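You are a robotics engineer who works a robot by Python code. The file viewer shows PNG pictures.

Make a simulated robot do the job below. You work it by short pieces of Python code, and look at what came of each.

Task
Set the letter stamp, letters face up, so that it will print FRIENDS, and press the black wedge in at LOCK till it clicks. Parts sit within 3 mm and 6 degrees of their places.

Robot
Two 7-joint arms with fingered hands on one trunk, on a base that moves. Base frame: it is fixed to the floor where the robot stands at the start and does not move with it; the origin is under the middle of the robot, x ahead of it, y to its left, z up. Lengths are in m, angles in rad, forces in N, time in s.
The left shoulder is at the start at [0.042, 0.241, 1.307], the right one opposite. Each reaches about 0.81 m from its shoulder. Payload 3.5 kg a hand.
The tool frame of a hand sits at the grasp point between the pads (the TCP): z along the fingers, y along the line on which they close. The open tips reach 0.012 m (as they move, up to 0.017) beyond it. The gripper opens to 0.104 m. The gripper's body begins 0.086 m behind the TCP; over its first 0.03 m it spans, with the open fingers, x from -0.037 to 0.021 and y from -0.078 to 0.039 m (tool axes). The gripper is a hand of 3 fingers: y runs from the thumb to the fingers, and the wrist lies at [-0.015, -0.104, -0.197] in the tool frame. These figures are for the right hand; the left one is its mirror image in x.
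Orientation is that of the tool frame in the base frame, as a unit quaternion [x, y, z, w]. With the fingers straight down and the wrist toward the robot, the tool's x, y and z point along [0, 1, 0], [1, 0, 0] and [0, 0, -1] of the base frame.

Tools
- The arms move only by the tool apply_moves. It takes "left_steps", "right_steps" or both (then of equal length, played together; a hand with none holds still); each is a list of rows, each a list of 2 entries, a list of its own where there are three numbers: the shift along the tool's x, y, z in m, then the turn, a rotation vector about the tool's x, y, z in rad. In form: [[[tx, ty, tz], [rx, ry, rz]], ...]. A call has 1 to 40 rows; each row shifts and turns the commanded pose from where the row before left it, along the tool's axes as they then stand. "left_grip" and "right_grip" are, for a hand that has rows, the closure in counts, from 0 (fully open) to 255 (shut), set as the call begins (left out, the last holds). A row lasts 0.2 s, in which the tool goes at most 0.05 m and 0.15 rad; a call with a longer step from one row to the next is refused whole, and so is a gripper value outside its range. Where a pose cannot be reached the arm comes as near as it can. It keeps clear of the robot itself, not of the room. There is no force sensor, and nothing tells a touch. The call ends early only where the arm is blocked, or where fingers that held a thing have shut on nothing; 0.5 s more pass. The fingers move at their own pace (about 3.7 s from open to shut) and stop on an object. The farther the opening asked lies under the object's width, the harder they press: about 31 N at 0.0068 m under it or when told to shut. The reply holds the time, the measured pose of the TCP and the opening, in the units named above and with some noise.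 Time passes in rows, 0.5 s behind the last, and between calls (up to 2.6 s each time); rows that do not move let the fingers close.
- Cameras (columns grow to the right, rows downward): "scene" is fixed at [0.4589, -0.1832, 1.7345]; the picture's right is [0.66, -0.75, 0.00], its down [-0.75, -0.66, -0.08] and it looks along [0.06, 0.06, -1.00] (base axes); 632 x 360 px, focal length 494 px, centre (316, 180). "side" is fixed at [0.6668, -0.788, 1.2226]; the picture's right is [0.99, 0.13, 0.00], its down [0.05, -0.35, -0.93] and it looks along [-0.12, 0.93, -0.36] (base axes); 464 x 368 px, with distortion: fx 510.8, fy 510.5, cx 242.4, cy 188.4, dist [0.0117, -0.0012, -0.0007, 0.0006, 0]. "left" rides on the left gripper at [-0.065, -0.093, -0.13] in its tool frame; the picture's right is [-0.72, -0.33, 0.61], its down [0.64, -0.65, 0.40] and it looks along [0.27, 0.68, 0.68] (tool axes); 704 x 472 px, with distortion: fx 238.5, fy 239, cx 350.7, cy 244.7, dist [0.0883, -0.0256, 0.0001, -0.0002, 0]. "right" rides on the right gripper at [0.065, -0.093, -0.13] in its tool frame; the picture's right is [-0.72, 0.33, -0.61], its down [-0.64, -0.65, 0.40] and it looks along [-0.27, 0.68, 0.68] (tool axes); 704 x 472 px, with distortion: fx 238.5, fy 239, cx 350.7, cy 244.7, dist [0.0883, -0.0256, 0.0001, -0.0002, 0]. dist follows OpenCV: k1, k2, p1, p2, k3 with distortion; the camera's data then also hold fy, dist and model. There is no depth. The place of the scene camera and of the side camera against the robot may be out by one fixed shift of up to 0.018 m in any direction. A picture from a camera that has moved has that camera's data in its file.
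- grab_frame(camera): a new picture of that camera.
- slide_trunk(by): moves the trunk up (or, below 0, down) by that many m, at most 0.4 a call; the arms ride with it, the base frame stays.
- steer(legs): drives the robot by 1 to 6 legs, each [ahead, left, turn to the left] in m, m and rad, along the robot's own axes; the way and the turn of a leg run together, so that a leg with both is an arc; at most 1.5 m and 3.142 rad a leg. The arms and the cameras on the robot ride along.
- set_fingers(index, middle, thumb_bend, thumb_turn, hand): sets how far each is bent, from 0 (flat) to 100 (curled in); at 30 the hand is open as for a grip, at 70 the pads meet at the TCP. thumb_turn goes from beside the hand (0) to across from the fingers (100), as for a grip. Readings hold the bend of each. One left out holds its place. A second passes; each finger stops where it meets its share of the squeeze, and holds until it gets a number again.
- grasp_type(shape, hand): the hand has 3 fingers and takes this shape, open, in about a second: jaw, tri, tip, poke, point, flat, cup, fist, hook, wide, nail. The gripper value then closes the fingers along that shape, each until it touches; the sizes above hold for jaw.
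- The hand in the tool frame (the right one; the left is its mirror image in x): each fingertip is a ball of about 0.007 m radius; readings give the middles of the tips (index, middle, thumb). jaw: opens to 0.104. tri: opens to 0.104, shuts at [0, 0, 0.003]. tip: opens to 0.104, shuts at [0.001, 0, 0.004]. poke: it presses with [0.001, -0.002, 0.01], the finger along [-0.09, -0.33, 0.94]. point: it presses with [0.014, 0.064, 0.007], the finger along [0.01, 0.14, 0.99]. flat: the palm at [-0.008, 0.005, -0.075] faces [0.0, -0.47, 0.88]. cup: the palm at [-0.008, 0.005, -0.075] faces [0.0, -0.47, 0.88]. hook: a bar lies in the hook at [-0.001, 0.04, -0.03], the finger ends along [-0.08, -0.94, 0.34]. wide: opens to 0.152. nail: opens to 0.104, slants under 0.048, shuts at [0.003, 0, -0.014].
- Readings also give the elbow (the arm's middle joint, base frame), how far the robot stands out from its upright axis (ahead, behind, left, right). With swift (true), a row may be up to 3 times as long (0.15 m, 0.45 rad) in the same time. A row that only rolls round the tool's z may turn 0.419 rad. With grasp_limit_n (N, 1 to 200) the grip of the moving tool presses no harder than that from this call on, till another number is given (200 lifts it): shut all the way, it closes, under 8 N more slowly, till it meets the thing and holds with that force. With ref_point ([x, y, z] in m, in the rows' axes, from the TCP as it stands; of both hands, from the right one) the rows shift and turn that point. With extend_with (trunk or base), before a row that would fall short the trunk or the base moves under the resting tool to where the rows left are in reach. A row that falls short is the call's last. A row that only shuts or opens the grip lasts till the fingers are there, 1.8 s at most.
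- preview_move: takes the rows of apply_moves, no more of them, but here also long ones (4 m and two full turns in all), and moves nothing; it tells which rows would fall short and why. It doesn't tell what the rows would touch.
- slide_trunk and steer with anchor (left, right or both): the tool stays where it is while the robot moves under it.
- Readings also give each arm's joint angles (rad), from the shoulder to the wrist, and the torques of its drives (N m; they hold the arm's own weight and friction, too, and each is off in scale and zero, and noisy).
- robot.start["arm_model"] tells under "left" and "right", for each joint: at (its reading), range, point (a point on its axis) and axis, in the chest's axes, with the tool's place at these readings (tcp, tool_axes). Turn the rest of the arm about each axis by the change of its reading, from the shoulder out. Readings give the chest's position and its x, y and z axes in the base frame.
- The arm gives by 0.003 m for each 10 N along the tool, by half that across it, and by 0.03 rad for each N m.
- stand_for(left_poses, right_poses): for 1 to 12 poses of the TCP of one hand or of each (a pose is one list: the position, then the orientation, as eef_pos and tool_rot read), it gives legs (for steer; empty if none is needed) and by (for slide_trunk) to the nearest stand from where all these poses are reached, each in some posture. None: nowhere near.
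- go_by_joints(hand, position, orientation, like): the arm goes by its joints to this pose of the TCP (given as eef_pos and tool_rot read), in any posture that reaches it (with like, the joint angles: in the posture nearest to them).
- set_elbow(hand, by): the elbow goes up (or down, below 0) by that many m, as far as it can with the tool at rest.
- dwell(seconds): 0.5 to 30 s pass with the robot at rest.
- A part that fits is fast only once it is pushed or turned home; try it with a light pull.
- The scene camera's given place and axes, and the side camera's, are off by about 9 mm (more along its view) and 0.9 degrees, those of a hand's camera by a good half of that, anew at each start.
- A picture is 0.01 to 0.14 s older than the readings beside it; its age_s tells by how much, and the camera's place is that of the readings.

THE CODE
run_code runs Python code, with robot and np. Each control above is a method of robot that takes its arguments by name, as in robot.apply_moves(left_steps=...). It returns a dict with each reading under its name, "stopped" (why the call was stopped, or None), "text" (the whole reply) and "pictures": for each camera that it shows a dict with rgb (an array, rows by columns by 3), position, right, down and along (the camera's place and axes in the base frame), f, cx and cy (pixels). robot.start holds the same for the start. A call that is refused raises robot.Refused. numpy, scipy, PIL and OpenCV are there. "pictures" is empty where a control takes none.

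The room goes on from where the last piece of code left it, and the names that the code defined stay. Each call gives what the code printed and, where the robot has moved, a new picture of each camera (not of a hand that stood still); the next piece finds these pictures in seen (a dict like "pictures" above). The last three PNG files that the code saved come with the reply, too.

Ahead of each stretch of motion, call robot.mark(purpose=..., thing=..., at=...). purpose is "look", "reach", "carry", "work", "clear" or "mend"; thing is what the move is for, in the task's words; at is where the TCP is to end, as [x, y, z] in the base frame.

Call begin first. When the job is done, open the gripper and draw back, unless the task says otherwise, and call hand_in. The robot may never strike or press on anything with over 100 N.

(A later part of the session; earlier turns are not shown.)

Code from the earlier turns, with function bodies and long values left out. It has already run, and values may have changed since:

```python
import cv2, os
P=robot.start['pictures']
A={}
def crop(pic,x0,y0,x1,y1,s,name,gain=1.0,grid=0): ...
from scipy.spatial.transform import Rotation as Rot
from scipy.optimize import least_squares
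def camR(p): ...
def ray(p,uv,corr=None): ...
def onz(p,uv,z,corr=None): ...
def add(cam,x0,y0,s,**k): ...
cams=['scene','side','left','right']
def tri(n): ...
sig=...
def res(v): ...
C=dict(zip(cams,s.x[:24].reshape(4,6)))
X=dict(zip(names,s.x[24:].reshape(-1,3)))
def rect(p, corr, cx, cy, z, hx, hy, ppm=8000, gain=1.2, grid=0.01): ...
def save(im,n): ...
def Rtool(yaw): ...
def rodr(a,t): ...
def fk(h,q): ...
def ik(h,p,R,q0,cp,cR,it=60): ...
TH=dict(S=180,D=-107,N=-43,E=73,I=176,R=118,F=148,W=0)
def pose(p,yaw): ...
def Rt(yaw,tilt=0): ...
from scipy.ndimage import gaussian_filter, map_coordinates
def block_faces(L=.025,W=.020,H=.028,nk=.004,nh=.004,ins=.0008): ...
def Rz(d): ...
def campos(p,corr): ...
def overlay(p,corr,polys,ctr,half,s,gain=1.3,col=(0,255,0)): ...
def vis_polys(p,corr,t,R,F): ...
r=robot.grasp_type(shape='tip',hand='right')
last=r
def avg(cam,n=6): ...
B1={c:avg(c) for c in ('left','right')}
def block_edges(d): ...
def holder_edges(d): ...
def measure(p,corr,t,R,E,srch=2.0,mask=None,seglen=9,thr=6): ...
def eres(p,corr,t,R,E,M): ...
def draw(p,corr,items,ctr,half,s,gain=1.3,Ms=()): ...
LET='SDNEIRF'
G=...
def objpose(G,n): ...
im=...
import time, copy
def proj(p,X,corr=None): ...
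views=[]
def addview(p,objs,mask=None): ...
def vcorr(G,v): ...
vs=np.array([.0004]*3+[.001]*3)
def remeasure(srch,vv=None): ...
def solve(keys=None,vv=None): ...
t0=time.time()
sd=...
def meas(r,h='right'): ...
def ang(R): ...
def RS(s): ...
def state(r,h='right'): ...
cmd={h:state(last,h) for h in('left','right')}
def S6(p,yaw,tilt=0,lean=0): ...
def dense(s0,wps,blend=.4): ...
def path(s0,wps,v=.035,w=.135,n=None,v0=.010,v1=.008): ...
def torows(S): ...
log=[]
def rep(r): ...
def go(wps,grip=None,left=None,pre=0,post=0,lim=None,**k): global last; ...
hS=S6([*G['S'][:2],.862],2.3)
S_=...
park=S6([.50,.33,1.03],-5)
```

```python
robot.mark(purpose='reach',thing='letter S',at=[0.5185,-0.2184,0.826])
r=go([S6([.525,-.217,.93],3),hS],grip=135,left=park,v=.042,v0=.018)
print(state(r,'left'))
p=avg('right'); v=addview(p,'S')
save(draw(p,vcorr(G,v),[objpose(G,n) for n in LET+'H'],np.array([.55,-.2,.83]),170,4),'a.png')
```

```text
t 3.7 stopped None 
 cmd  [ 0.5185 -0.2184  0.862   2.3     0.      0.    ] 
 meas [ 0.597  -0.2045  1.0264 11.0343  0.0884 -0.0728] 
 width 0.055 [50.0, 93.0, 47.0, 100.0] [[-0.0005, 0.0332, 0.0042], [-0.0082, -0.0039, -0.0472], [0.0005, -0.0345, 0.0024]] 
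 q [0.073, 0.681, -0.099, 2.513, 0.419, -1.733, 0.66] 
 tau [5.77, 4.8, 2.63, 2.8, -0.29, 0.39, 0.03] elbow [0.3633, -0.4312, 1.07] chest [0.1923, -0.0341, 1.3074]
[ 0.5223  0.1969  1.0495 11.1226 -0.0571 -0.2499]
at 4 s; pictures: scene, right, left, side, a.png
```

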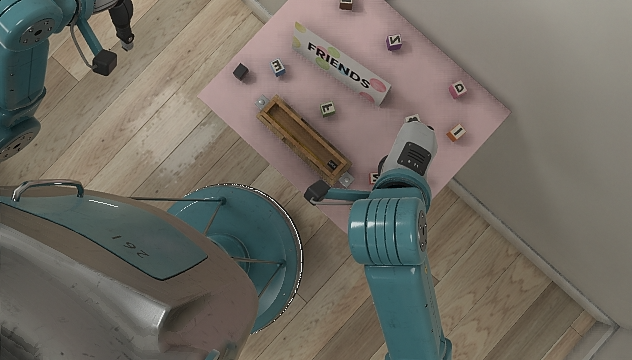

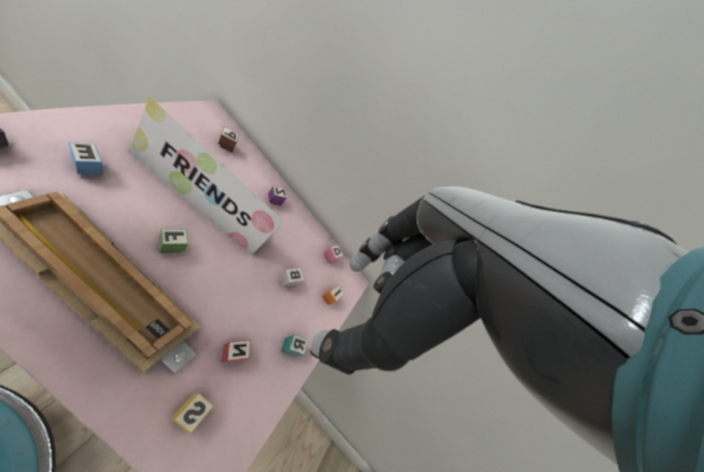

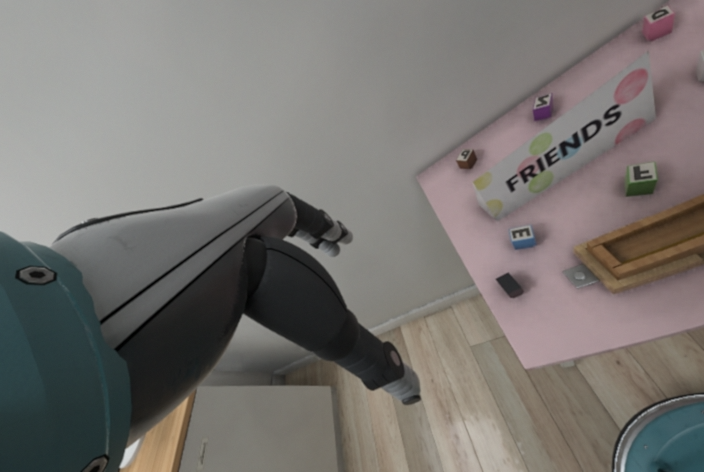

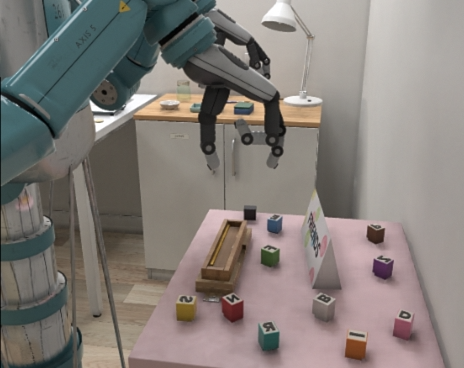

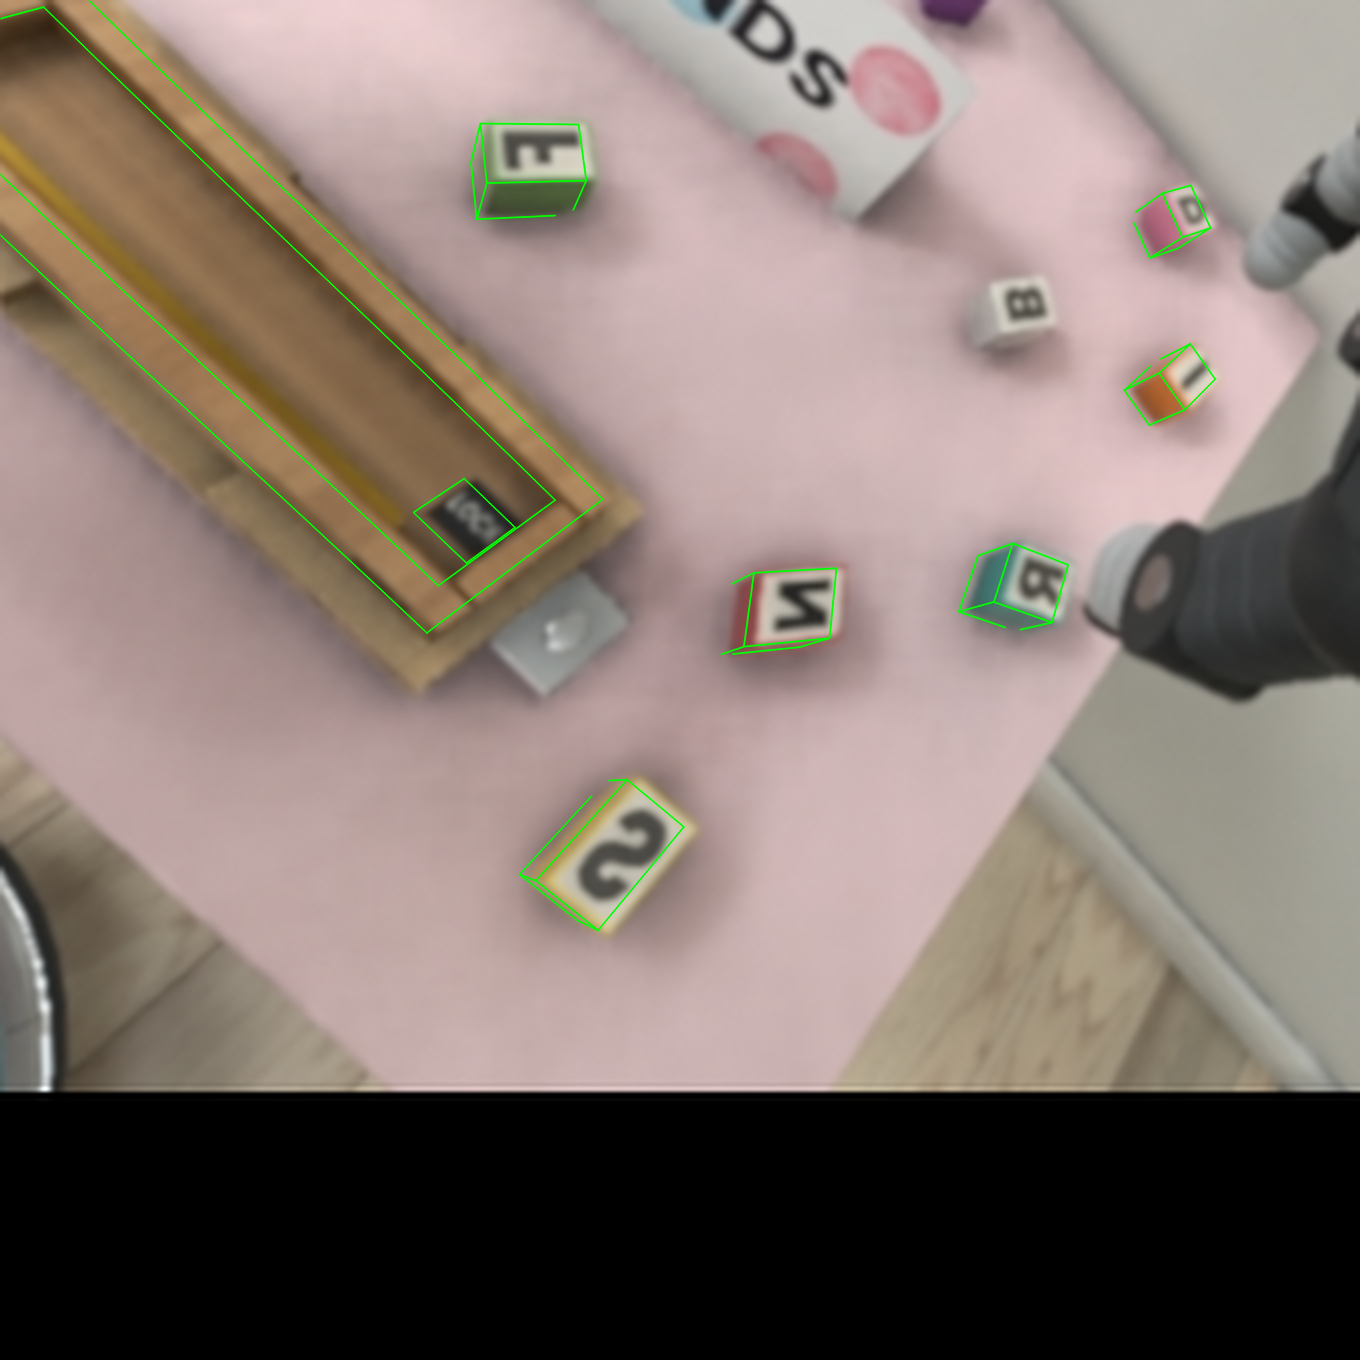

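```python
print([l for l in r['text'].split('\n') if not l.startswith(('left_','right_'))])
cmd={h:state(last,h) for h in('left','right')}
v['objs']=LET+'H'
for sr in(3,1.2):
    remeasure(sr,[v]); e,sd=solve(); print(e)
for k in G: print(k,G[k],sd[k])
hS=S6([*G['S'][:2],.862],2.3)
S=path(cmd['right'],[S6([.535,-.215,.90],4),hS],v=.042,v0=.018)
print(S)
print(robot.preview_move(right_steps=torows(S))['text'])
```

```text
['clock: 3.7', 'right hand out of reach, approached as far as the arm can: row 3 (row 3: joint 4 at its end (1 is at the shoulder); short by 0.011 m and 0.017 rad)', "left joints allow a turn about the tool's z of: [4.189, 0.0]", "right joints allow a turn about the tool's z of: [0.0, -4.363]", 'trunk travel left (down, up): [-0.402, 0.352]', 'robot x, y, heading: [0.1695, -0.0372, 0.289]', 'stands out: [0.482, 0.24, 0.332, 0.501]', 'chest position: [0.1923, -0.0341, 1.3074]', 'chest axes: [[0.958, 0.2804, -0.061], [-0.2809, 0.9597, 0.0], [0.0585, 0.0171, 0.9981]]']
0.8145746095341234
0.685484275041225
bd [0.023  0.0191 0.0276] [0.0001 0.0001 0.0002]
hd [ 0.027   0.1622  0.041   0.1765  0.0104 -0.071   0.0115  0.0177] [0.0001 0.0006 0.0002 0.0006 0.0004 0.0003 0.0002 0.0003]
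hp [ 0.5474 -0.0605  0.8356 -1.299 ] [0.002  0.002  0.0027 0.1582]
bz [0.8264] [0.0027]
S [  0.5193  -0.2182 181.3741] [0.0022 0.0023 1.6451]
D [   0.806    -0.213  -111.9616] [0.0028 0.0026 1.7952]
N [  0.5808  -0.2075 -47.157 ] [0.0023 0.0023 1.6758]
E [ 0.6167  0.0664 69.0834] [0.002  0.0018 0.9974]
I [  0.7424  -0.2632 171.72  ] [0.0027 0.0026 1.2827]
R [  0.6349  -0.263  112.9292] [0.0025 0.0025 1.3567]
F [  0.6189  -0.0558 148.0029] [0.0022 0.002  1.1536]
cscene [-0.0027  0.0008  0.0159 -0.0043 -0.0091  0.0041] [0.0043 0.0052 0.0033 0.0056 0.0045 0.0028]
cside [ 0.0059  0.0081 -0.0018 -0.0022 -0.0016 -0.0052] [0.0037 0.0029 0.0041 0.0015 0.0029 0.0018]
cleft [-0.0026 -0.0002 -0.0008  0.0031 -0.0014  0.0059] [0.0019 0.0018 0.0022 0.0022 0.0024 0.0022]
cright [-0.0004  0.001  -0.001   0.0042  0.0089 -0.0014] [0.0021 0.002  0.0024 0.0024 0.002  0.0022]
v2 [-0.0002 -0.0002  0.0002  0.0005 -0.0006  0.0004] [0.0004 0.0004 0.0004 0.0009 0.0009 0.0009]
v3 [ 0.      0.0002  0.0001 -0.0006  0.     -0.0003] [0.0004 0.0004 0.0004 0.0008 0.0008 0.0008]
v4 [ 0.0002  0.0002 -0.0002 -0.0004  0.0005 -0.0002] [0.0004 0.0004 0.0004 0.0009 0.0009 0.0009]
v5 [ 0.0006 -0.0004  0.      0.0004  0.0011  0.001 ] [0.0004 0.0003 0.0003 0.0008 0.0008 0.0008]
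v6 [-0.0006  0.0002 -0.0002  0.0004 -0.0009 -0.0007] [0.0003 0.0003 0.0003 0.0008 0.0008 0.0008]
[[ 0.597  -0.2045  1.0264 11.0343  0.0884 -0.0728]
 [ 0.588  -0.206   1.0081 10.0173  0.0756 -0.0623]
 [ 0.5751 -0.2082  0.9817  8.5472  0.0572 -0.0471]
 [ 0.5582 -0.2111  0.9472  6.6266  0.033  -0.0272]
 [ 0.5439 -0.2135  0.9181  5.0115  0.0131 -0.0108]
 [ 0.534  -0.2153  0.8969  3.8983  0.0024 -0.002 ]
 [ 0.5273 -0.2166  0.8814  3.1668  0.      0.    ]
 [ 0.5226 -0.2176  0.8701  2.6635  0.      0.    ]
 [ 0.5193 -0.2182  0.862   2.3     0.      0.    ]]
every row is in reach
right fingertips at the last pose, as now bent (base frame): [[0.552, -0.214, 0.855], [0.515, -0.224, 0.906], [0.484, -0.217, 0.857]]
at 4 s; pictures: scene, side
```

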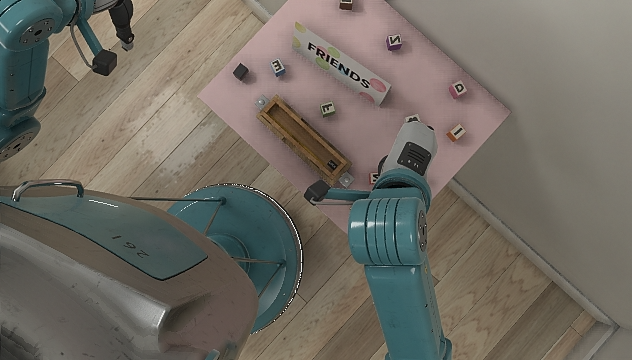

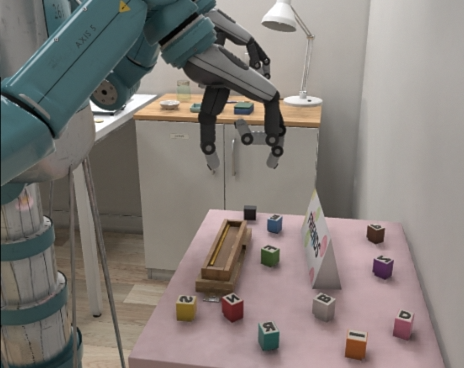

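```python
def go(wps,grip=None,left=None,pre=0,post=0,lim=None,**k):
    global last
    S=path(cmd['right'],wps,**k) if wps else cmd['right'][None]
    z=[[[0,0,0],[0,0,0]]]; kw=dict(right_steps=z*pre+torows(S)+z*post)
    if left is not None: kw['left_steps']=torows(path(cmd['left'],[left],n=len(kw['right_steps'])))
    if wps:
        t=robot.preview_move(**kw)['text']
        if not t.startswith('every row is in reach'): raise RuntimeError(t)
    if grip is not None: kw['right_grip']=int(grip)
    if lim is not None: kw['grasp_limit_n']=lim
    r=robot.apply_moves(**kw); cmd['right']=S[-1].copy()
    if left is not None: cmd['left']=left
    last=r; log.append((cmd['right'].copy(),{a:b for a,b in r.items() if a!='pictures'})); print(len(kw['right_steps']),'rows'); rep(r)
    ex=[l for l in r['text'].split('\n') if not l.startswith(('left_','right_','clock','trunk travel','robot x','stands out','chest '))]
    if ex: print(ex)
    return r
robot.mark(purpose='reach',thing='letter S',at=[0.5193,-0.2182,0.826])
r=go([S6([.535,-.215,.90],4),hS],grip=150,left=park,v=.042,v0=.018)
print(state(r,'left'))
p=avg('right'); v=addview(p,'SNH')
save(draw(p,vcorr(G,v),[objpose(G,n) for n in LET+'H'],np.array([.55,-.19,.83]),170,4),'a.png')
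```

```text
8 rows
t 5.8 stopped None 
 cmd  [ 0.5193 -0.2182  0.862   2.3     0.      0.    ] 
 meas [ 0.5176 -0.2131  0.8597  2.3517 -0.0861  0.2415] 
 width 0.0438 [53.0, 93.0, 53.0, 100.0] [[0.0003, 0.0289, 0.0041], [-0.0082, -0.0039, -0.0472], [-0.0002, -0.0287, 0.0037]] 
 q [-0.471, 0.524, -0.243, 2.32, -0.161, -1.187, 0.834] 
 tau [0.34, 3.13, 1.52, 4.79, -0.39, 0.36, 0.08] elbow [0.2135, -0.4271, 1.0645] chest [0.1919, -0.0342, 1.3081]
["left joints allow a turn about the tool's z of: [3.491, -0.873]", "right joints allow a turn about the tool's z of: [0.873, -5.236]"]
[ 0.5012  0.3318  1.0296 -5.1067  0.3382  0.3093]
at 6 s; pictures: scene, right, left, side, a.png
```

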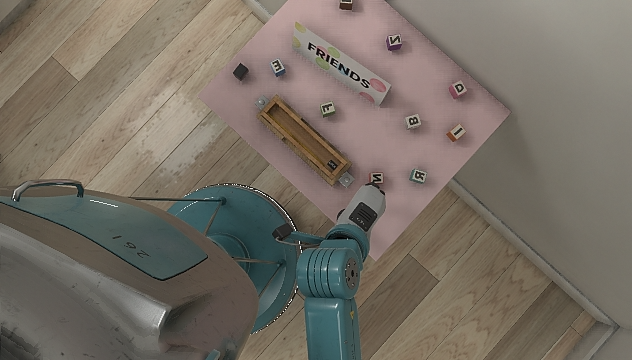

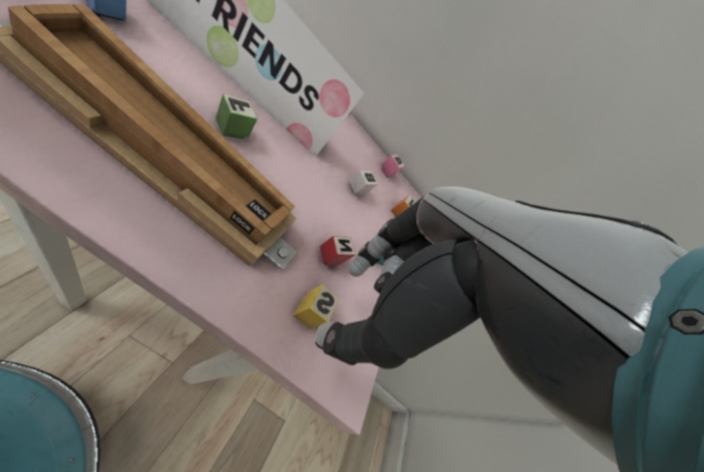

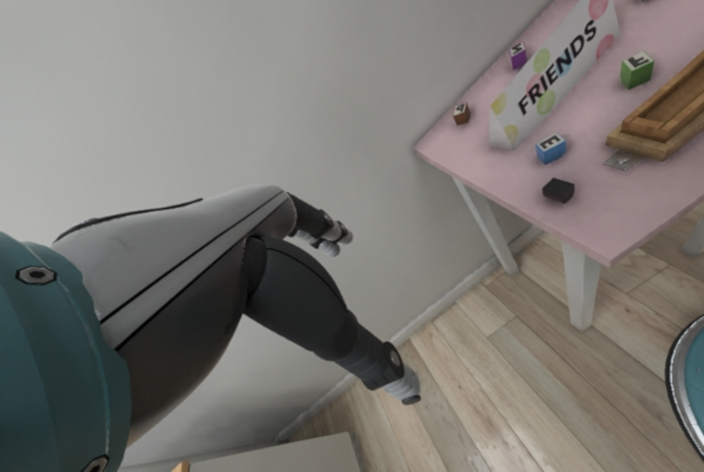

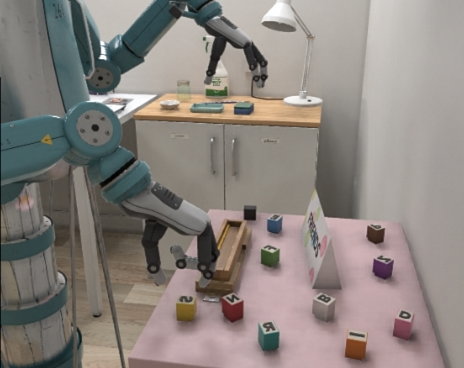

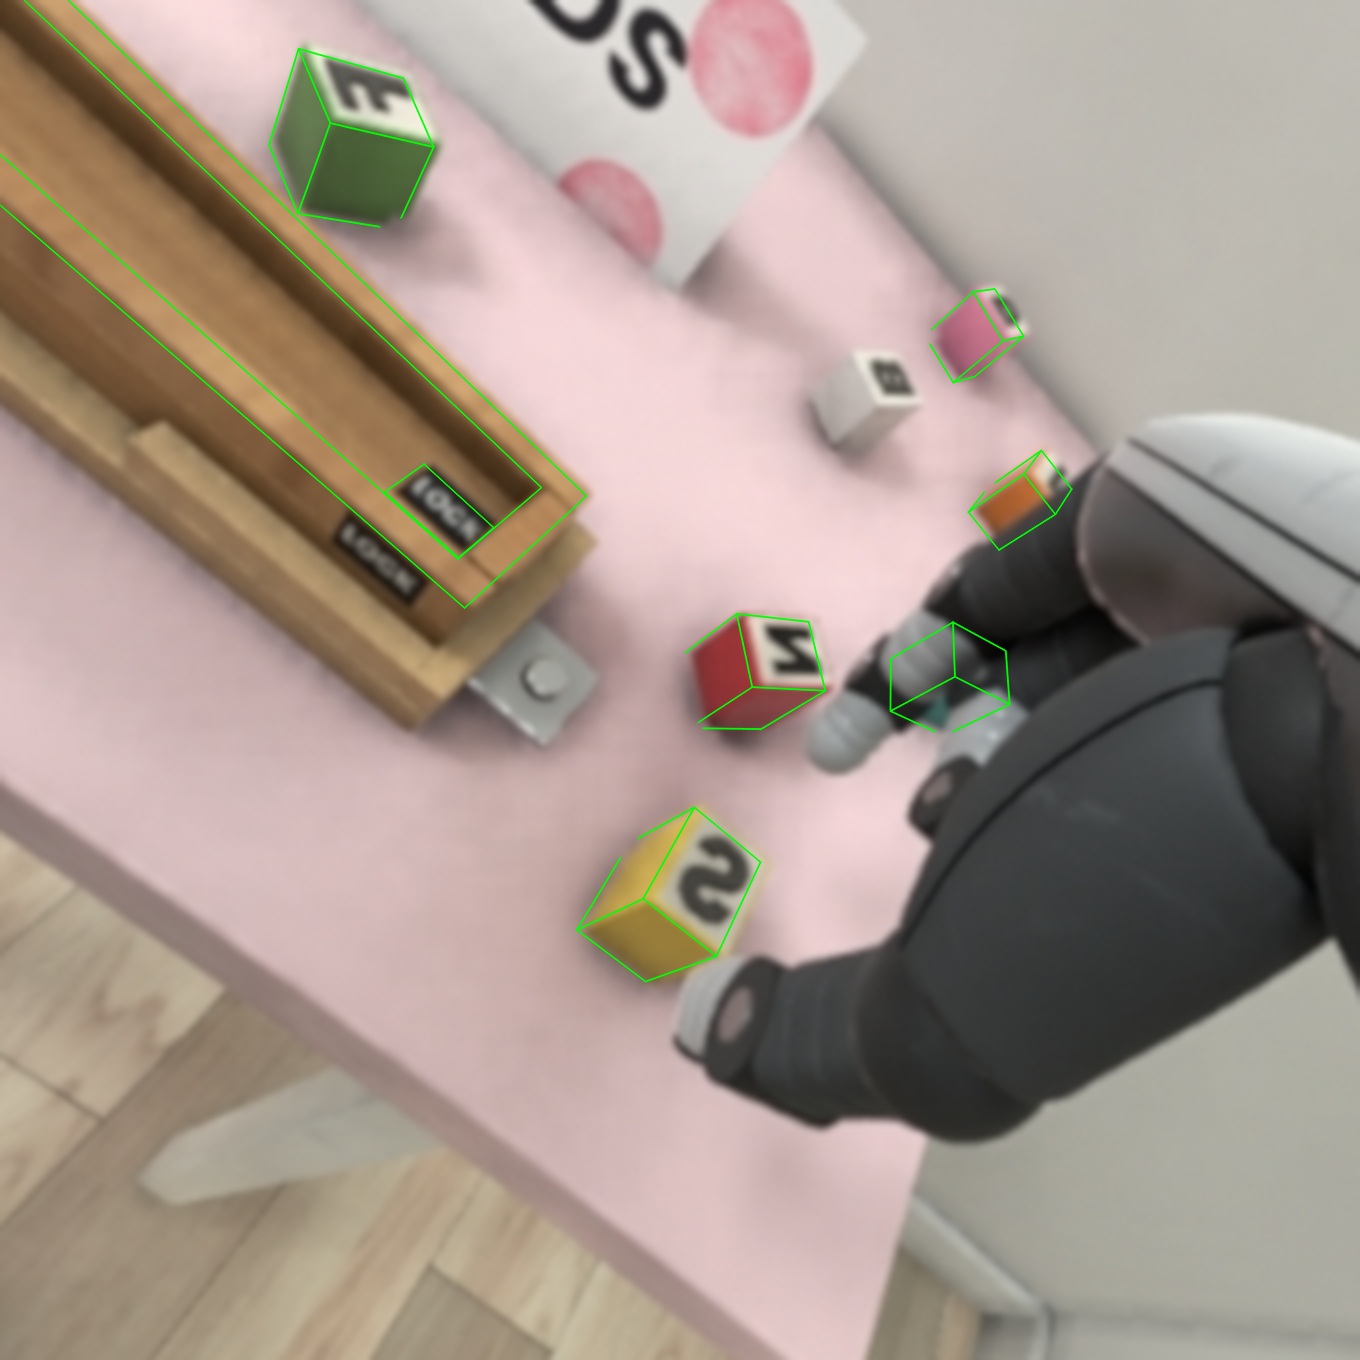

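```python
cmd['right']=state(last); cmd['left']=state(last,'left')
v['objs']='SNFDH'
for sr in(2,1.2):
    remeasure(sr,[v]); e,sd=solve(); print(e)
for k in ['bd','hd','hp','bz','S','cright','cside']: print(k,G[k],sd[k])
def tipsW(r,h='right'):
    p,R=meas(r,h); return np.array(r[h+'_fingertips'])@R.T+p
def circ(p,corr,c,rad=.007):
    d=c-campos(p,corr); d/=np.linalg.norm(d); a=np.cross(d,[0,0.3,1]);a/=np.linalg.norm(a);b=np.cross(d,a)
    return np.array([c+rad*(np.cos(t)*a+np.sin(t)*b) for t in np.linspace(0,2*np.pi,20)[:-1]])
ps=avg('side'); T=tipsW(last); T0=tipsW(robot.start)
ims=[overlay(p,G['cright'],[circ(p,G['cright'],t) for t in T],(T[0]+T[2])/2,58,6,1.5),
     overlay(ps,G['cside'],[circ(ps,G['cside'],t) for t in T],(T[0]+T[2])/2,58,6,1.2)]
ims2=[overlay(A['right'],G['cright'],[circ(A['right'],G['cright'],t) for t in T0],T0[k],29,6,1.5) for k in(0,2)]+[overlay(A['side'],G['cside'],[circ(A['side'],G['cside'],t) for t in TT],TT[0],29,6,1.2) for TT in (T0,tipsW(robot.start,'left'))]
save(np.vstack([np.hstack(ims),np.hstack(ims2)]),'a.png')
```

```text
0.7916912014939964
0.6942138990333143
bd [0.023  0.019  0.0275] [0.0001 0.0001 0.0002]
hd [ 0.0268  0.1618  0.0409  0.1755  0.0103 -0.0705  0.0112  0.0172] [0.0001 0.0004 0.0001 0.0004 0.0002 0.0002 0.0002 0.0003]
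hp [ 0.5456 -0.0595  0.8378 -1.3357] [0.0018 0.0017 0.0024 0.1563]
bz [0.8288] [0.0025]
S [  0.5173  -0.2162 182.0623] [0.002  0.0018 0.9824]
cright [-0.0022  0.0001 -0.0023  0.0033  0.0087 -0.0011] [0.0019 0.0018 0.0023 0.0021 0.0015 0.002 ]
cside [ 0.0034  0.0064  0.0035 -0.0018 -0.0007 -0.0052] [0.0035 0.0027 0.0029 0.0015 0.0028 0.0017]
at 6 s; pictures: a.png
```

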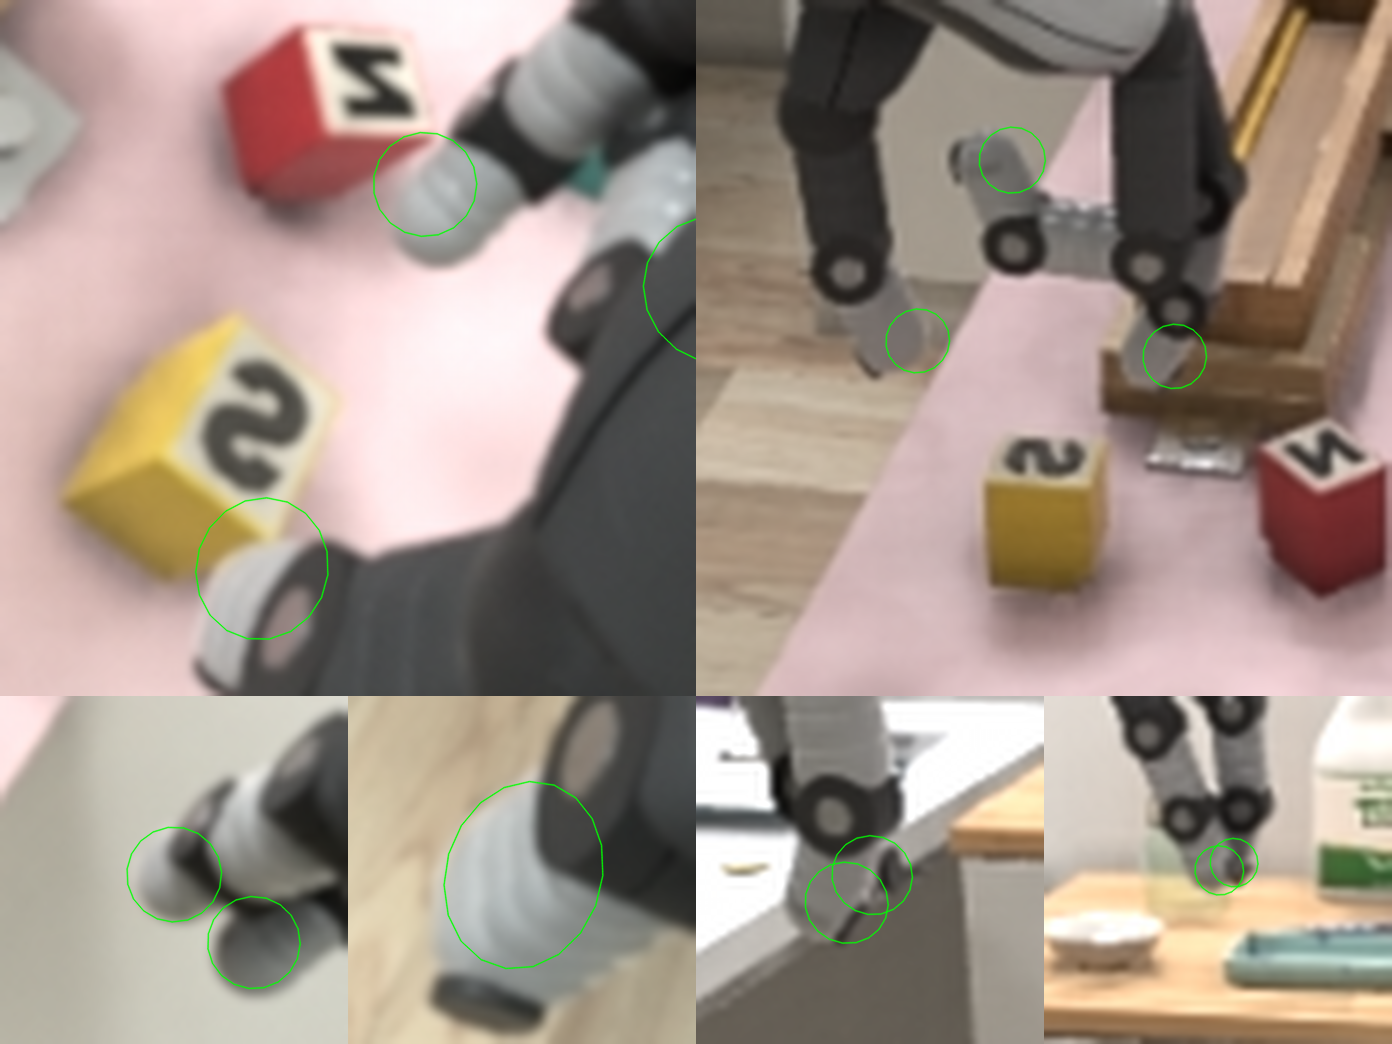

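```python
g=robot.grab_frame(camera='right'); print(g.keys(), g['pictures']['right']['position'], last['pictures']['right']['position'], seen['right']['position'])
def cam_in_tool(r):
    p_,R_=meas(r); q=r['pictures']['right']; return R_.T@(q['position']-p_), R_.T@camR(q)
print(cam_in_tool(robot.start)); print(cam_in_tool(last))
pv=robot.preview_move(right_steps=[[[0,0,0],[0,0,0]]]); print(pv); print(T)
q=last['pictures']['right']; q2=last['pictures']['side']
save(np.hstack([overlay(q,G['cright'],[circ(q,G['cright'],t) for t in T],(T[0]+T[2])/2,58,6,1.5),overlay(q2,G['cside'],[circ(q2,G['cside'],t) for t in T],(T[0]+T[2])/2,58,6,1.2)]),'a.png')
```

```text
Traceback (most recent call last):
  File "code17", line 2, in <module>
    g=robot.grab_frame(camera='right'); print(g.keys(), g['pictures']['right']['position'], last['pictures']['right']['position'], seen['right']['position'])
                                                                                            ~~~~~~~~~~~~~~~~^^^^^^^^^
KeyError: 'right'
at 6 s; pictures: none, as the robot has not moved
```

```python
g=robot.grab_frame(camera='right'); print(g.keys(), g['pictures']['right']['position'], p['position'], last['pictures'].keys())
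def cam_in_tool(r,q):
    p_,R_=meas(r); return R_.T@(q['position']-p_), R_.T@camR(q)
print(cam_in_tool(robot.start,P['right'])); print(cam_in_tool(log[0][1],views[6]['p'])); print(cam_in_tool(last,p))
pv=robot.preview_move(right_steps=[[[0,0,0],[0,0,0]]]); print(pv); print(T)
```

```text
dict_keys(['stopped', 'text', 'taken', 'pictures']) [ 0.4219 -0.1548  0.99  ] [ 0.4219 -0.1548  0.99  ] dict_keys([])
(array([ 0.0646, -0.0919, -0.1313]), array([[-0.7199, -0.6407, -0.267 ],
       [ 0.3257, -0.6514,  0.6853],
       [-0.613 ,  0.4064,  0.6776]]))
(array([ 0.0648, -0.0922, -0.1282]), array([[-0.7198, -0.6402, -0.2686],
       [ 0.3257, -0.653 ,  0.6837],
       [-0.6131,  0.4046,  0.6785]]))
(array([ 0.0624, -0.0938, -0.1298]), array([[-0.7179, -0.6418, -0.2695],
       [ 0.3252, -0.6516,  0.6853],
       [-0.6155,  0.4044,  0.6765]]))
{'stopped': None, 'text': 'every row is in reach\nright fingertips at the last pose, as now bent (base frame): [[0.548, -0.214, 0.855], [0.515, -0.224, 0.906], [0.49, -0.216, 0.857]]', 'every row is in reach': '', 'right fingertips at the last pose, as now bent (base frame)': [[0.548, -0.214, 0.855], [0.515, -0.224, 0.906], [0.49, -0.216, 0.857]], 'pictures': {}}
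[[ 0.5464 -0.2116  0.8555]
 [ 0.5142 -0.2215  0.9069]
 [ 0.4889 -0.2145  0.8561]]
at 6 s; pictures: scene, side
```

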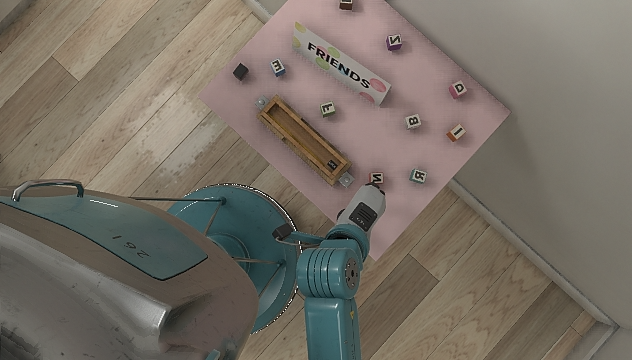

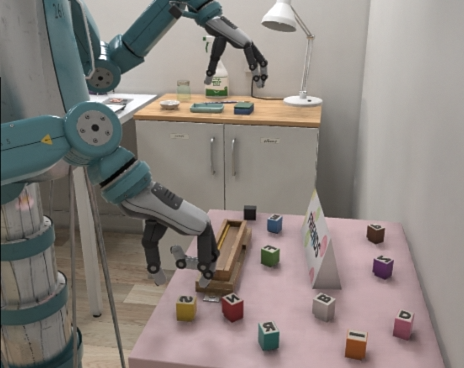

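```python
Mt=np.array([.065,-.093,-.130])
MR=np.mean([cam_in_tool(robot.start,P['right'])[1],cam_in_tool(log[0][1],views[6]['p'])[1],cam_in_tool(last,p)[1]],0); u_,_,vt_=np.linalg.svd(MR); MR=u_@vt_
def toolpose(q,c=np.zeros(6)):
    R=camR(q); t=q['position']+R@c[:3]; R=R@Rot.from_rotvec(c[3:]).as_matrix()@MR.T
    return t-R@Mt,R
def tstate(q,c=np.zeros(6)):
    t,R=toolpose(q,c); return np.r_[t,ang(R)]
TC=dict(p); TC.pop('_R',None); TC.update(position=Mt,right=MR[:,0],down=MR[:,1],along=MR[:,2])
tipobs=[]
ft0=np.array(robot.start['right_fingertips']); ft=np.array(last['right_fingertips'])
tipobs.append(('right',None,ft0[0],proj(A['right'],T0[0],G['cright'])[0]+[.5,.7]))
tipobs.append(('right',None,ft0[1],proj(A['right'],T0[1],G['cright'])[0]+[.8,1.0]))
tipobs.append(('right',None,ft[0],proj(p,T[0],G['cright'])[0]+[2.2,6.0]))
for k,o in((2,[-4,.3]),(0,[-3.8,.8]),(1,[-4.2,-.3])): tipobs.append(('side',views[7],ft[k],proj(ps,T[k],G['cside'])[0]+o))
tipobs.append(('side',views[3],ft0[1],proj(ps,T0[1],G['cside'])[0]+[-3.3,-.3]))
def tipres(g):
    r=[]
    for c,v,x,uv in tipobs:
        if c=='right': r.append(proj(TC,x,g['cright'])[0]-uv)
        else:
            t,R=toolpose(v['p'],g[v['id']]); r.append(proj(A[c],R@x+t,g['c'+c])[0]-uv)
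    return np.concatenate(r)
vs=np.array([.0009]*3+[.002]*3)
def solve(keys=None,vv=None):
    keys=keys or list(G); vv=vv or views; sz=[len(G[k]) for k in keys]; ix=np.r_[0,np.cumsum(sz)]
    def un(x):
        g=dict(G); g.update({k:x[ix[i]:ix[i+1]] for i,k in enumerate(keys)}); return g
    cache={}
    def f(x):
        g=un(x); r=[]
        for v in vv:
            c=vcorr(g,v)
            for n in v['objs']:
                key=(v['id'],n,c.tobytes())+tuple(g[k].tobytes() for k in objkeys(n))
                if key not in cache: cache[key]=eres(v['p'],c,*objpose(g,n),v['M'][n])/.3
                r.append(cache[key])
        r=np.concatenate(r); r=[np.sign(r)*np.sqrt(2*np.log1p(r*r/2))]
        for v in vv:
            if v['id'] in g: r.append(g[v['id']]/vs)
        for c in cams: r.append(g['c'+c]/sig[c])
        r.append(tipres(g)/.8)
        return np.concatenate(r)
    x0=np.concatenate([G[k] for k in keys])
    s=least_squares(f,x0,x_scale='jac',max_nfev=15); G.update(un(s.x))
    cov=np.linalg.pinv(s.jac.T@s.jac); sd=un(np.sqrt(np.diag(cov)))
    return np.sqrt(2*s.cost/len(s.fun)),sd
def objkeys(n): return ('hp','hd') if n=='H' else (n,'bz','bd')
for sr in(1.5,1.2):
    remeasure(sr); e,sd=solve(); print(e)
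for k in G: print(k,G[k],sd[k])
print(tipres(G).reshape(-1,2)); print(tstate(p),tstate(p,G['v7']))
```

```text
0.6737999903198508
0.6301122258198664
bd [0.0229 0.019  0.0275] [0.0001 0.0001 0.0002]
hd [ 0.027   0.1616  0.041   0.1762  0.0104 -0.071   0.0113  0.0175] [0.0001 0.0005 0.0001 0.0005 0.0002 0.0003 0.0002 0.0003]
hp [ 0.5494 -0.0587  0.8368 -1.1917] [0.0008 0.0008 0.0009 0.1557]
bz [0.8278] [0.0009]
S [  0.5215  -0.2162 180.9971] [0.0007 0.0007 0.7327]
D [   0.8076   -0.2101 -112.2818] [0.0013 0.001  1.7824]
N [  0.583   -0.2052 -46.8516] [0.0008 0.0007 1.1781]
E [ 0.6182  0.0679 69.389 ] [0.0011 0.0011 0.9751]
I [  0.7442  -0.2606 170.0822] [0.0011 0.0009 1.4641]
R [  0.6369  -0.2604 113.0829] [0.0008 0.0008 1.2544]
F [  0.6207  -0.0538 147.9996] [0.0009 0.0008 0.7978]
cscene [-0.0021 -0.0015  0.0173 -0.0034 -0.0097  0.0022] [0.0039 0.005  0.0025 0.0056 0.0043 0.0028]
cside [ 0.0094  0.0064  0.0017 -0.0024 -0.0033 -0.0058] [0.0019 0.0012 0.0024 0.0014 0.0027 0.0016]
cleft [-0.0041 -0.001   0.0008  0.0022 -0.0022  0.0039] [0.0013 0.0012 0.0013 0.0025 0.0026 0.0024]
cright [-0.0015 -0.0013  0.0009  0.007   0.0087 -0.0015] [0.0006 0.0006 0.0008 0.0023 0.002  0.0022]
v2 [-0.0006 -0.0003  0.0003  0.0006 -0.0007  0.0012] [0.0008 0.0008 0.0008 0.0016 0.0017 0.0015]
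v3 [ 0.0005  0.0006  0.0002  0.0001 -0.0002 -0.0002] [0.0007 0.0007 0.0006 0.0014 0.0014 0.0012]
v4 [ 0.0002  0.0002 -0.0002 -0.0004  0.0005 -0.0007] [0.0008 0.0008 0.0008 0.0017 0.0017 0.0016]
v5 [-0.     -0.0001  0.0005  0.0002  0.0019  0.0015] [0.0006 0.0007 0.0006 0.0015 0.0014 0.0013]
v6 [ 0.      0.0004 -0.001   0.001   0.     -0.0009] [0.0006 0.0006 0.0005 0.0014 0.0014 0.0013]
v7 [-0.0005 -0.0005  0.0003 -0.001  -0.0008 -0.0007] [0.0006 0.0006 0.0006 0.0015 0.0014 0.0012]
[[ 0.3218  0.2559]
 [ 0.1766  0.1259]
 [-0.6688 -0.2916]
 [ 0.2319  0.1411]
 [-0.021  -0.2902]
 [ 0.2719  0.7602]
 [ 0.0419 -0.7146]]
[ 0.5171 -0.216   0.8597  2.3645  0.0239  0.1977] [ 0.5172 -0.2153  0.8593  2.3724  0.0391  0.2809]
at 6 s; pictures: none, as the robot has not moved
```

```python
cmd['right']=tstate(p,G['v7'])
gS=S6([*G['S'][:2],.825],1.5)
robot.mark(purpose='reach',thing='letter S',at=list(gS[:3]))
r=go([gS+[0,0,.018,0,0,0],gS])
p=avg('right',3); print(tstate(p))
ps=avg('side',3)
save(np.hstack([draw(p,G['cright'],[objpose(G,'S')],gS[:3],50,7),draw(ps,G['cside'],[objpose(G,'S')],gS[:3],50,7)]),'a.png')
```

```text
3 rows
t 6.8 stopped None 
 cmd  [ 0.5215 -0.2162  0.825   1.5     0.      0.    ] 
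 meas [ 0.5235 -0.2165  0.8261  1.6205 -0.1598 -0.1643] 
 width 0.0438 [53.0, 93.0, 53.0, 100.0] [[0.0003, 0.0289, 0.0041], [-0.0082, -0.0039, -0.0472], [-0.0002, -0.0287, 0.0037]] 
 q [-0.452, 0.503, -0.265, 2.189, -0.197, -1.08, 0.873] 
 tau [0.71, 2.83, 1.54, 4.68, -0.44, 0.46, 0.1] elbow [0.2147, -0.4215, 1.0577] chest [0.1919, -0.0343, 1.3082]
["right joints allow a turn about the tool's z of: [0.873, -1.222]"]
[ 0.5224 -0.2166  0.8257  1.5802 -0.2009 -0.0623]
at 7 s; pictures: scene, right, side, a.png
```

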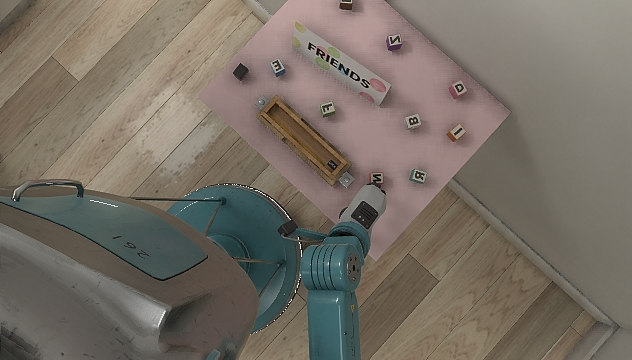

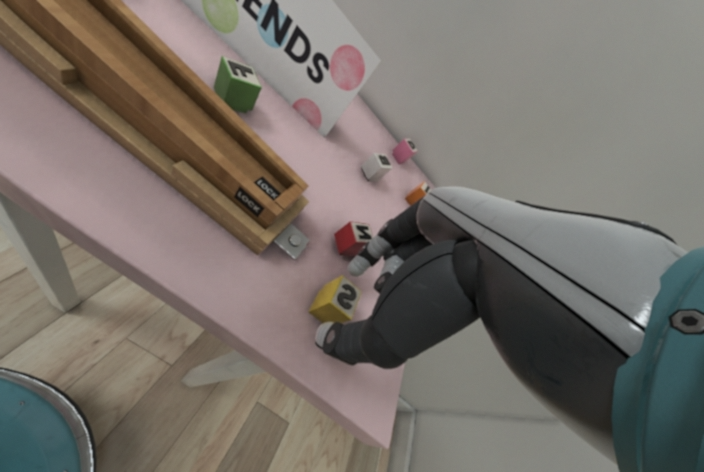

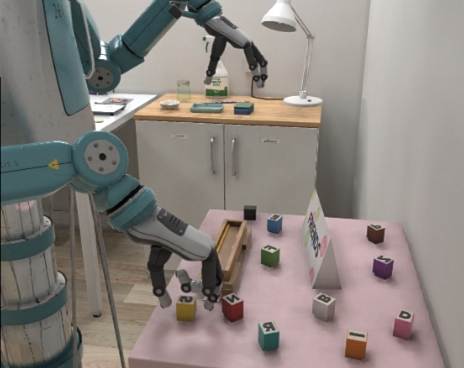

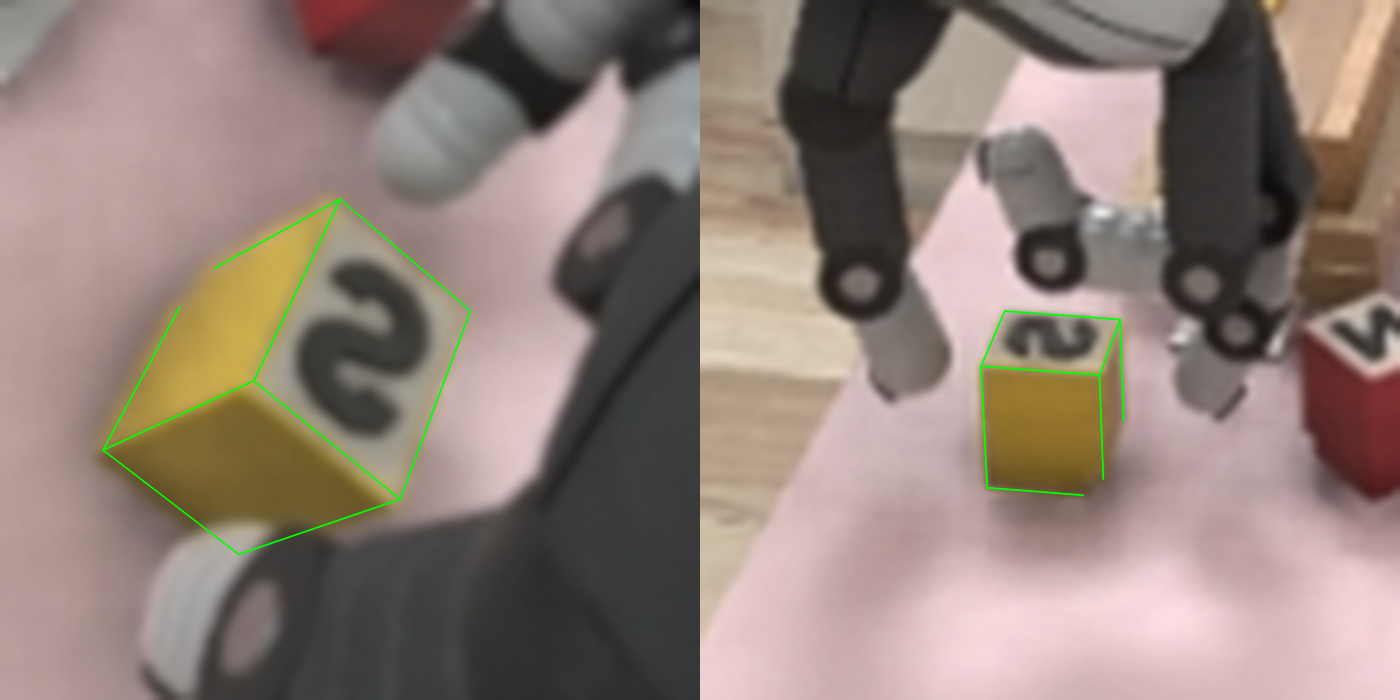

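```python
pS0=p
v=addview(p,'SFH'); remeasure(1.5,[v]); solve([v['id']],[v]); print(tstate(p,G[v['id']]))
cmd['right']=tstate(p,G[v['id']])
r=go([gS],grip=255,lim=12,post=3)
p=avg('right',3); print(tstate(p))
ps=avg('side',3)
BD=np.array([.024,.020,.028]); BE=block_edges(BD)
it=[(*objpose(G,'S')[:2],BE)]
save(np.hstack([draw(p,G['cright'],it,gS[:3],50,7),draw(ps,G['cside'],it,gS[:3],50,7)]),'a.png')
```

```text
[ 0.5234 -0.2169  0.8257  1.6039 -0.23   -0.003 ]
4 rows
t 8.1 stopped None 
 cmd  [ 0.5215 -0.2162  0.825   1.5     0.      0.    ] 
 meas [ 0.5222 -0.2146  0.8244  1.6202 -0.3218 -0.1666] 
 width 0.0242 [61.0, 93.0, 61.0, 100.0] [[0.0002, 0.0181, 0.004], [-0.0082, -0.0039, -0.0472], [0.0005, -0.019, 0.0027]] 
 q [-0.457, 0.497, -0.269, 2.189, -0.206, -1.077, 0.876] 
 tau [0.66, 3.46, 1.58, 4.66, -0.39, 0.38, 0.06] elbow [0.2117, -0.4208, 1.0594] chest [0.192, -0.0342, 1.3081]
["right joints allow a turn about the tool's z of: [0.873, -1.222]"]
[ 0.5211 -0.216   0.8246  1.4623 -0.2349  0.0128]
at 8 s; pictures: scene, right, side, a.png
```

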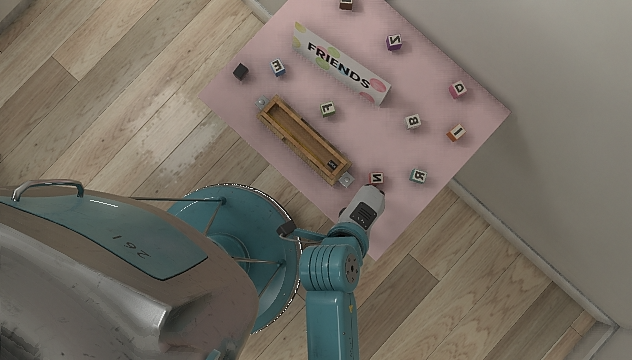

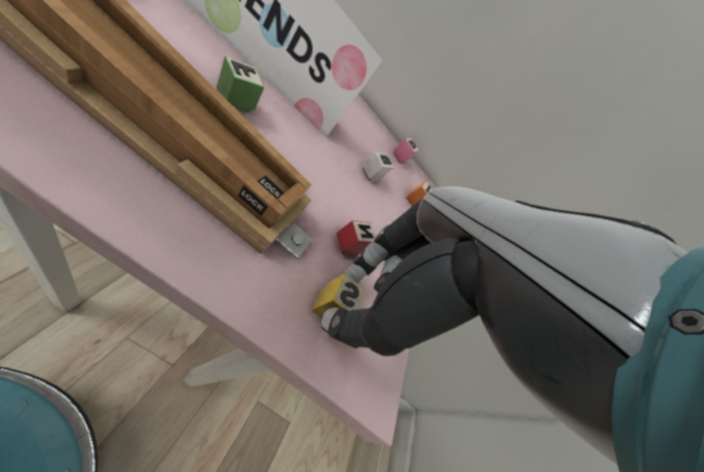

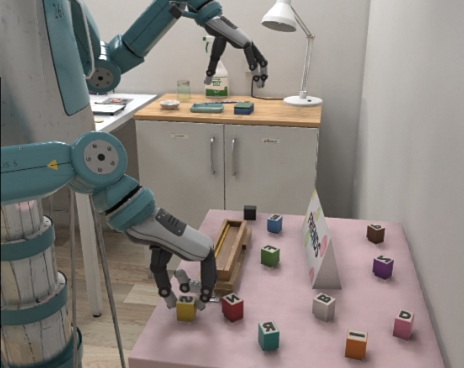

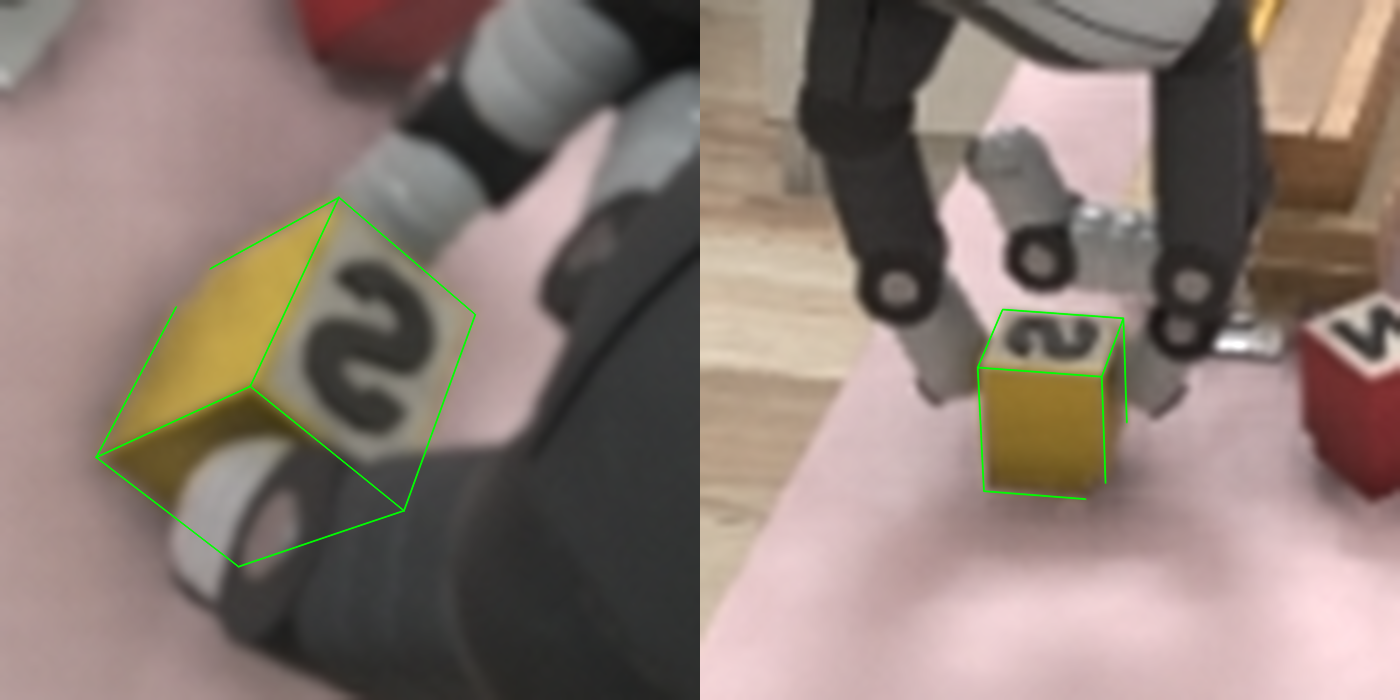

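```python
pS1=p
def HW(x,y,z): return G['hp'][:3]+Rz(G['hp'][3])@np.array([x,y,z])
def HL(P_): return Rz(G['hp'][3]).T@(np.array(P_)-G['hp'][:3])
hv=S6(HW(0,.0685,.032),179.3)
robot.mark(purpose='carry',thing='letter S',at=list(HW(0,.070,.0145)))
r=go([S6([.5215,-.2162,.885],8),S6([.54,-.11,.90],90),S6(HW(0,.0685,.06),174),hv])
p=avg('right'); print(tstate(p))
ps=avg('side')
t_,R_=toolpose(p)
it=[objpose(G,n) for n in 'HEFNR']+[(t_+[0,0,.003],Rz(tstate(p)[3]+179.5),BE)]
save(draw(p,G['cright'],it,HW(0,0,0),170,4),'a.png')
save(np.hstack([draw(p,G['cright'],it,t_-[0,0,.015],50,7),draw(ps,G['cside'],it,t_-[0,0,.015],35,10)]),'b.png')
```

```text
27 rows
t 13.9 stopped None 
 cmd  [  0.5508   0.0098   0.8688 179.3      0.       0.    ] 
 meas [  0.5523   0.0122   0.8668 179.0275   0.0817   0.0803] 
 width 0.0188 [62.0, 100.0, 63.0, 100.0] [[-0.0016, 0.016, 0.0045], [-0.0101, -0.0019, -0.0583], [-0.0006, -0.0176, 0.0031]] 
 q [0.948, 0.148, -1.199, 1.045, 1.449, -1.712, -2.023] 
 tau [12.78, -0.91, 3.4, 2.41, 0.27, -0.21, 0.04] elbow [0.5141, -0.2101, 1.1228] chest [0.192, -0.0342, 1.3081]
["right joints allow a turn about the tool's z of: [3.316, -1.396]"]
[  0.5532   0.0107   0.8669 179.1543   0.138    0.1655]
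at 14 s; pictures: scene, right, side, a.png, b.png
```

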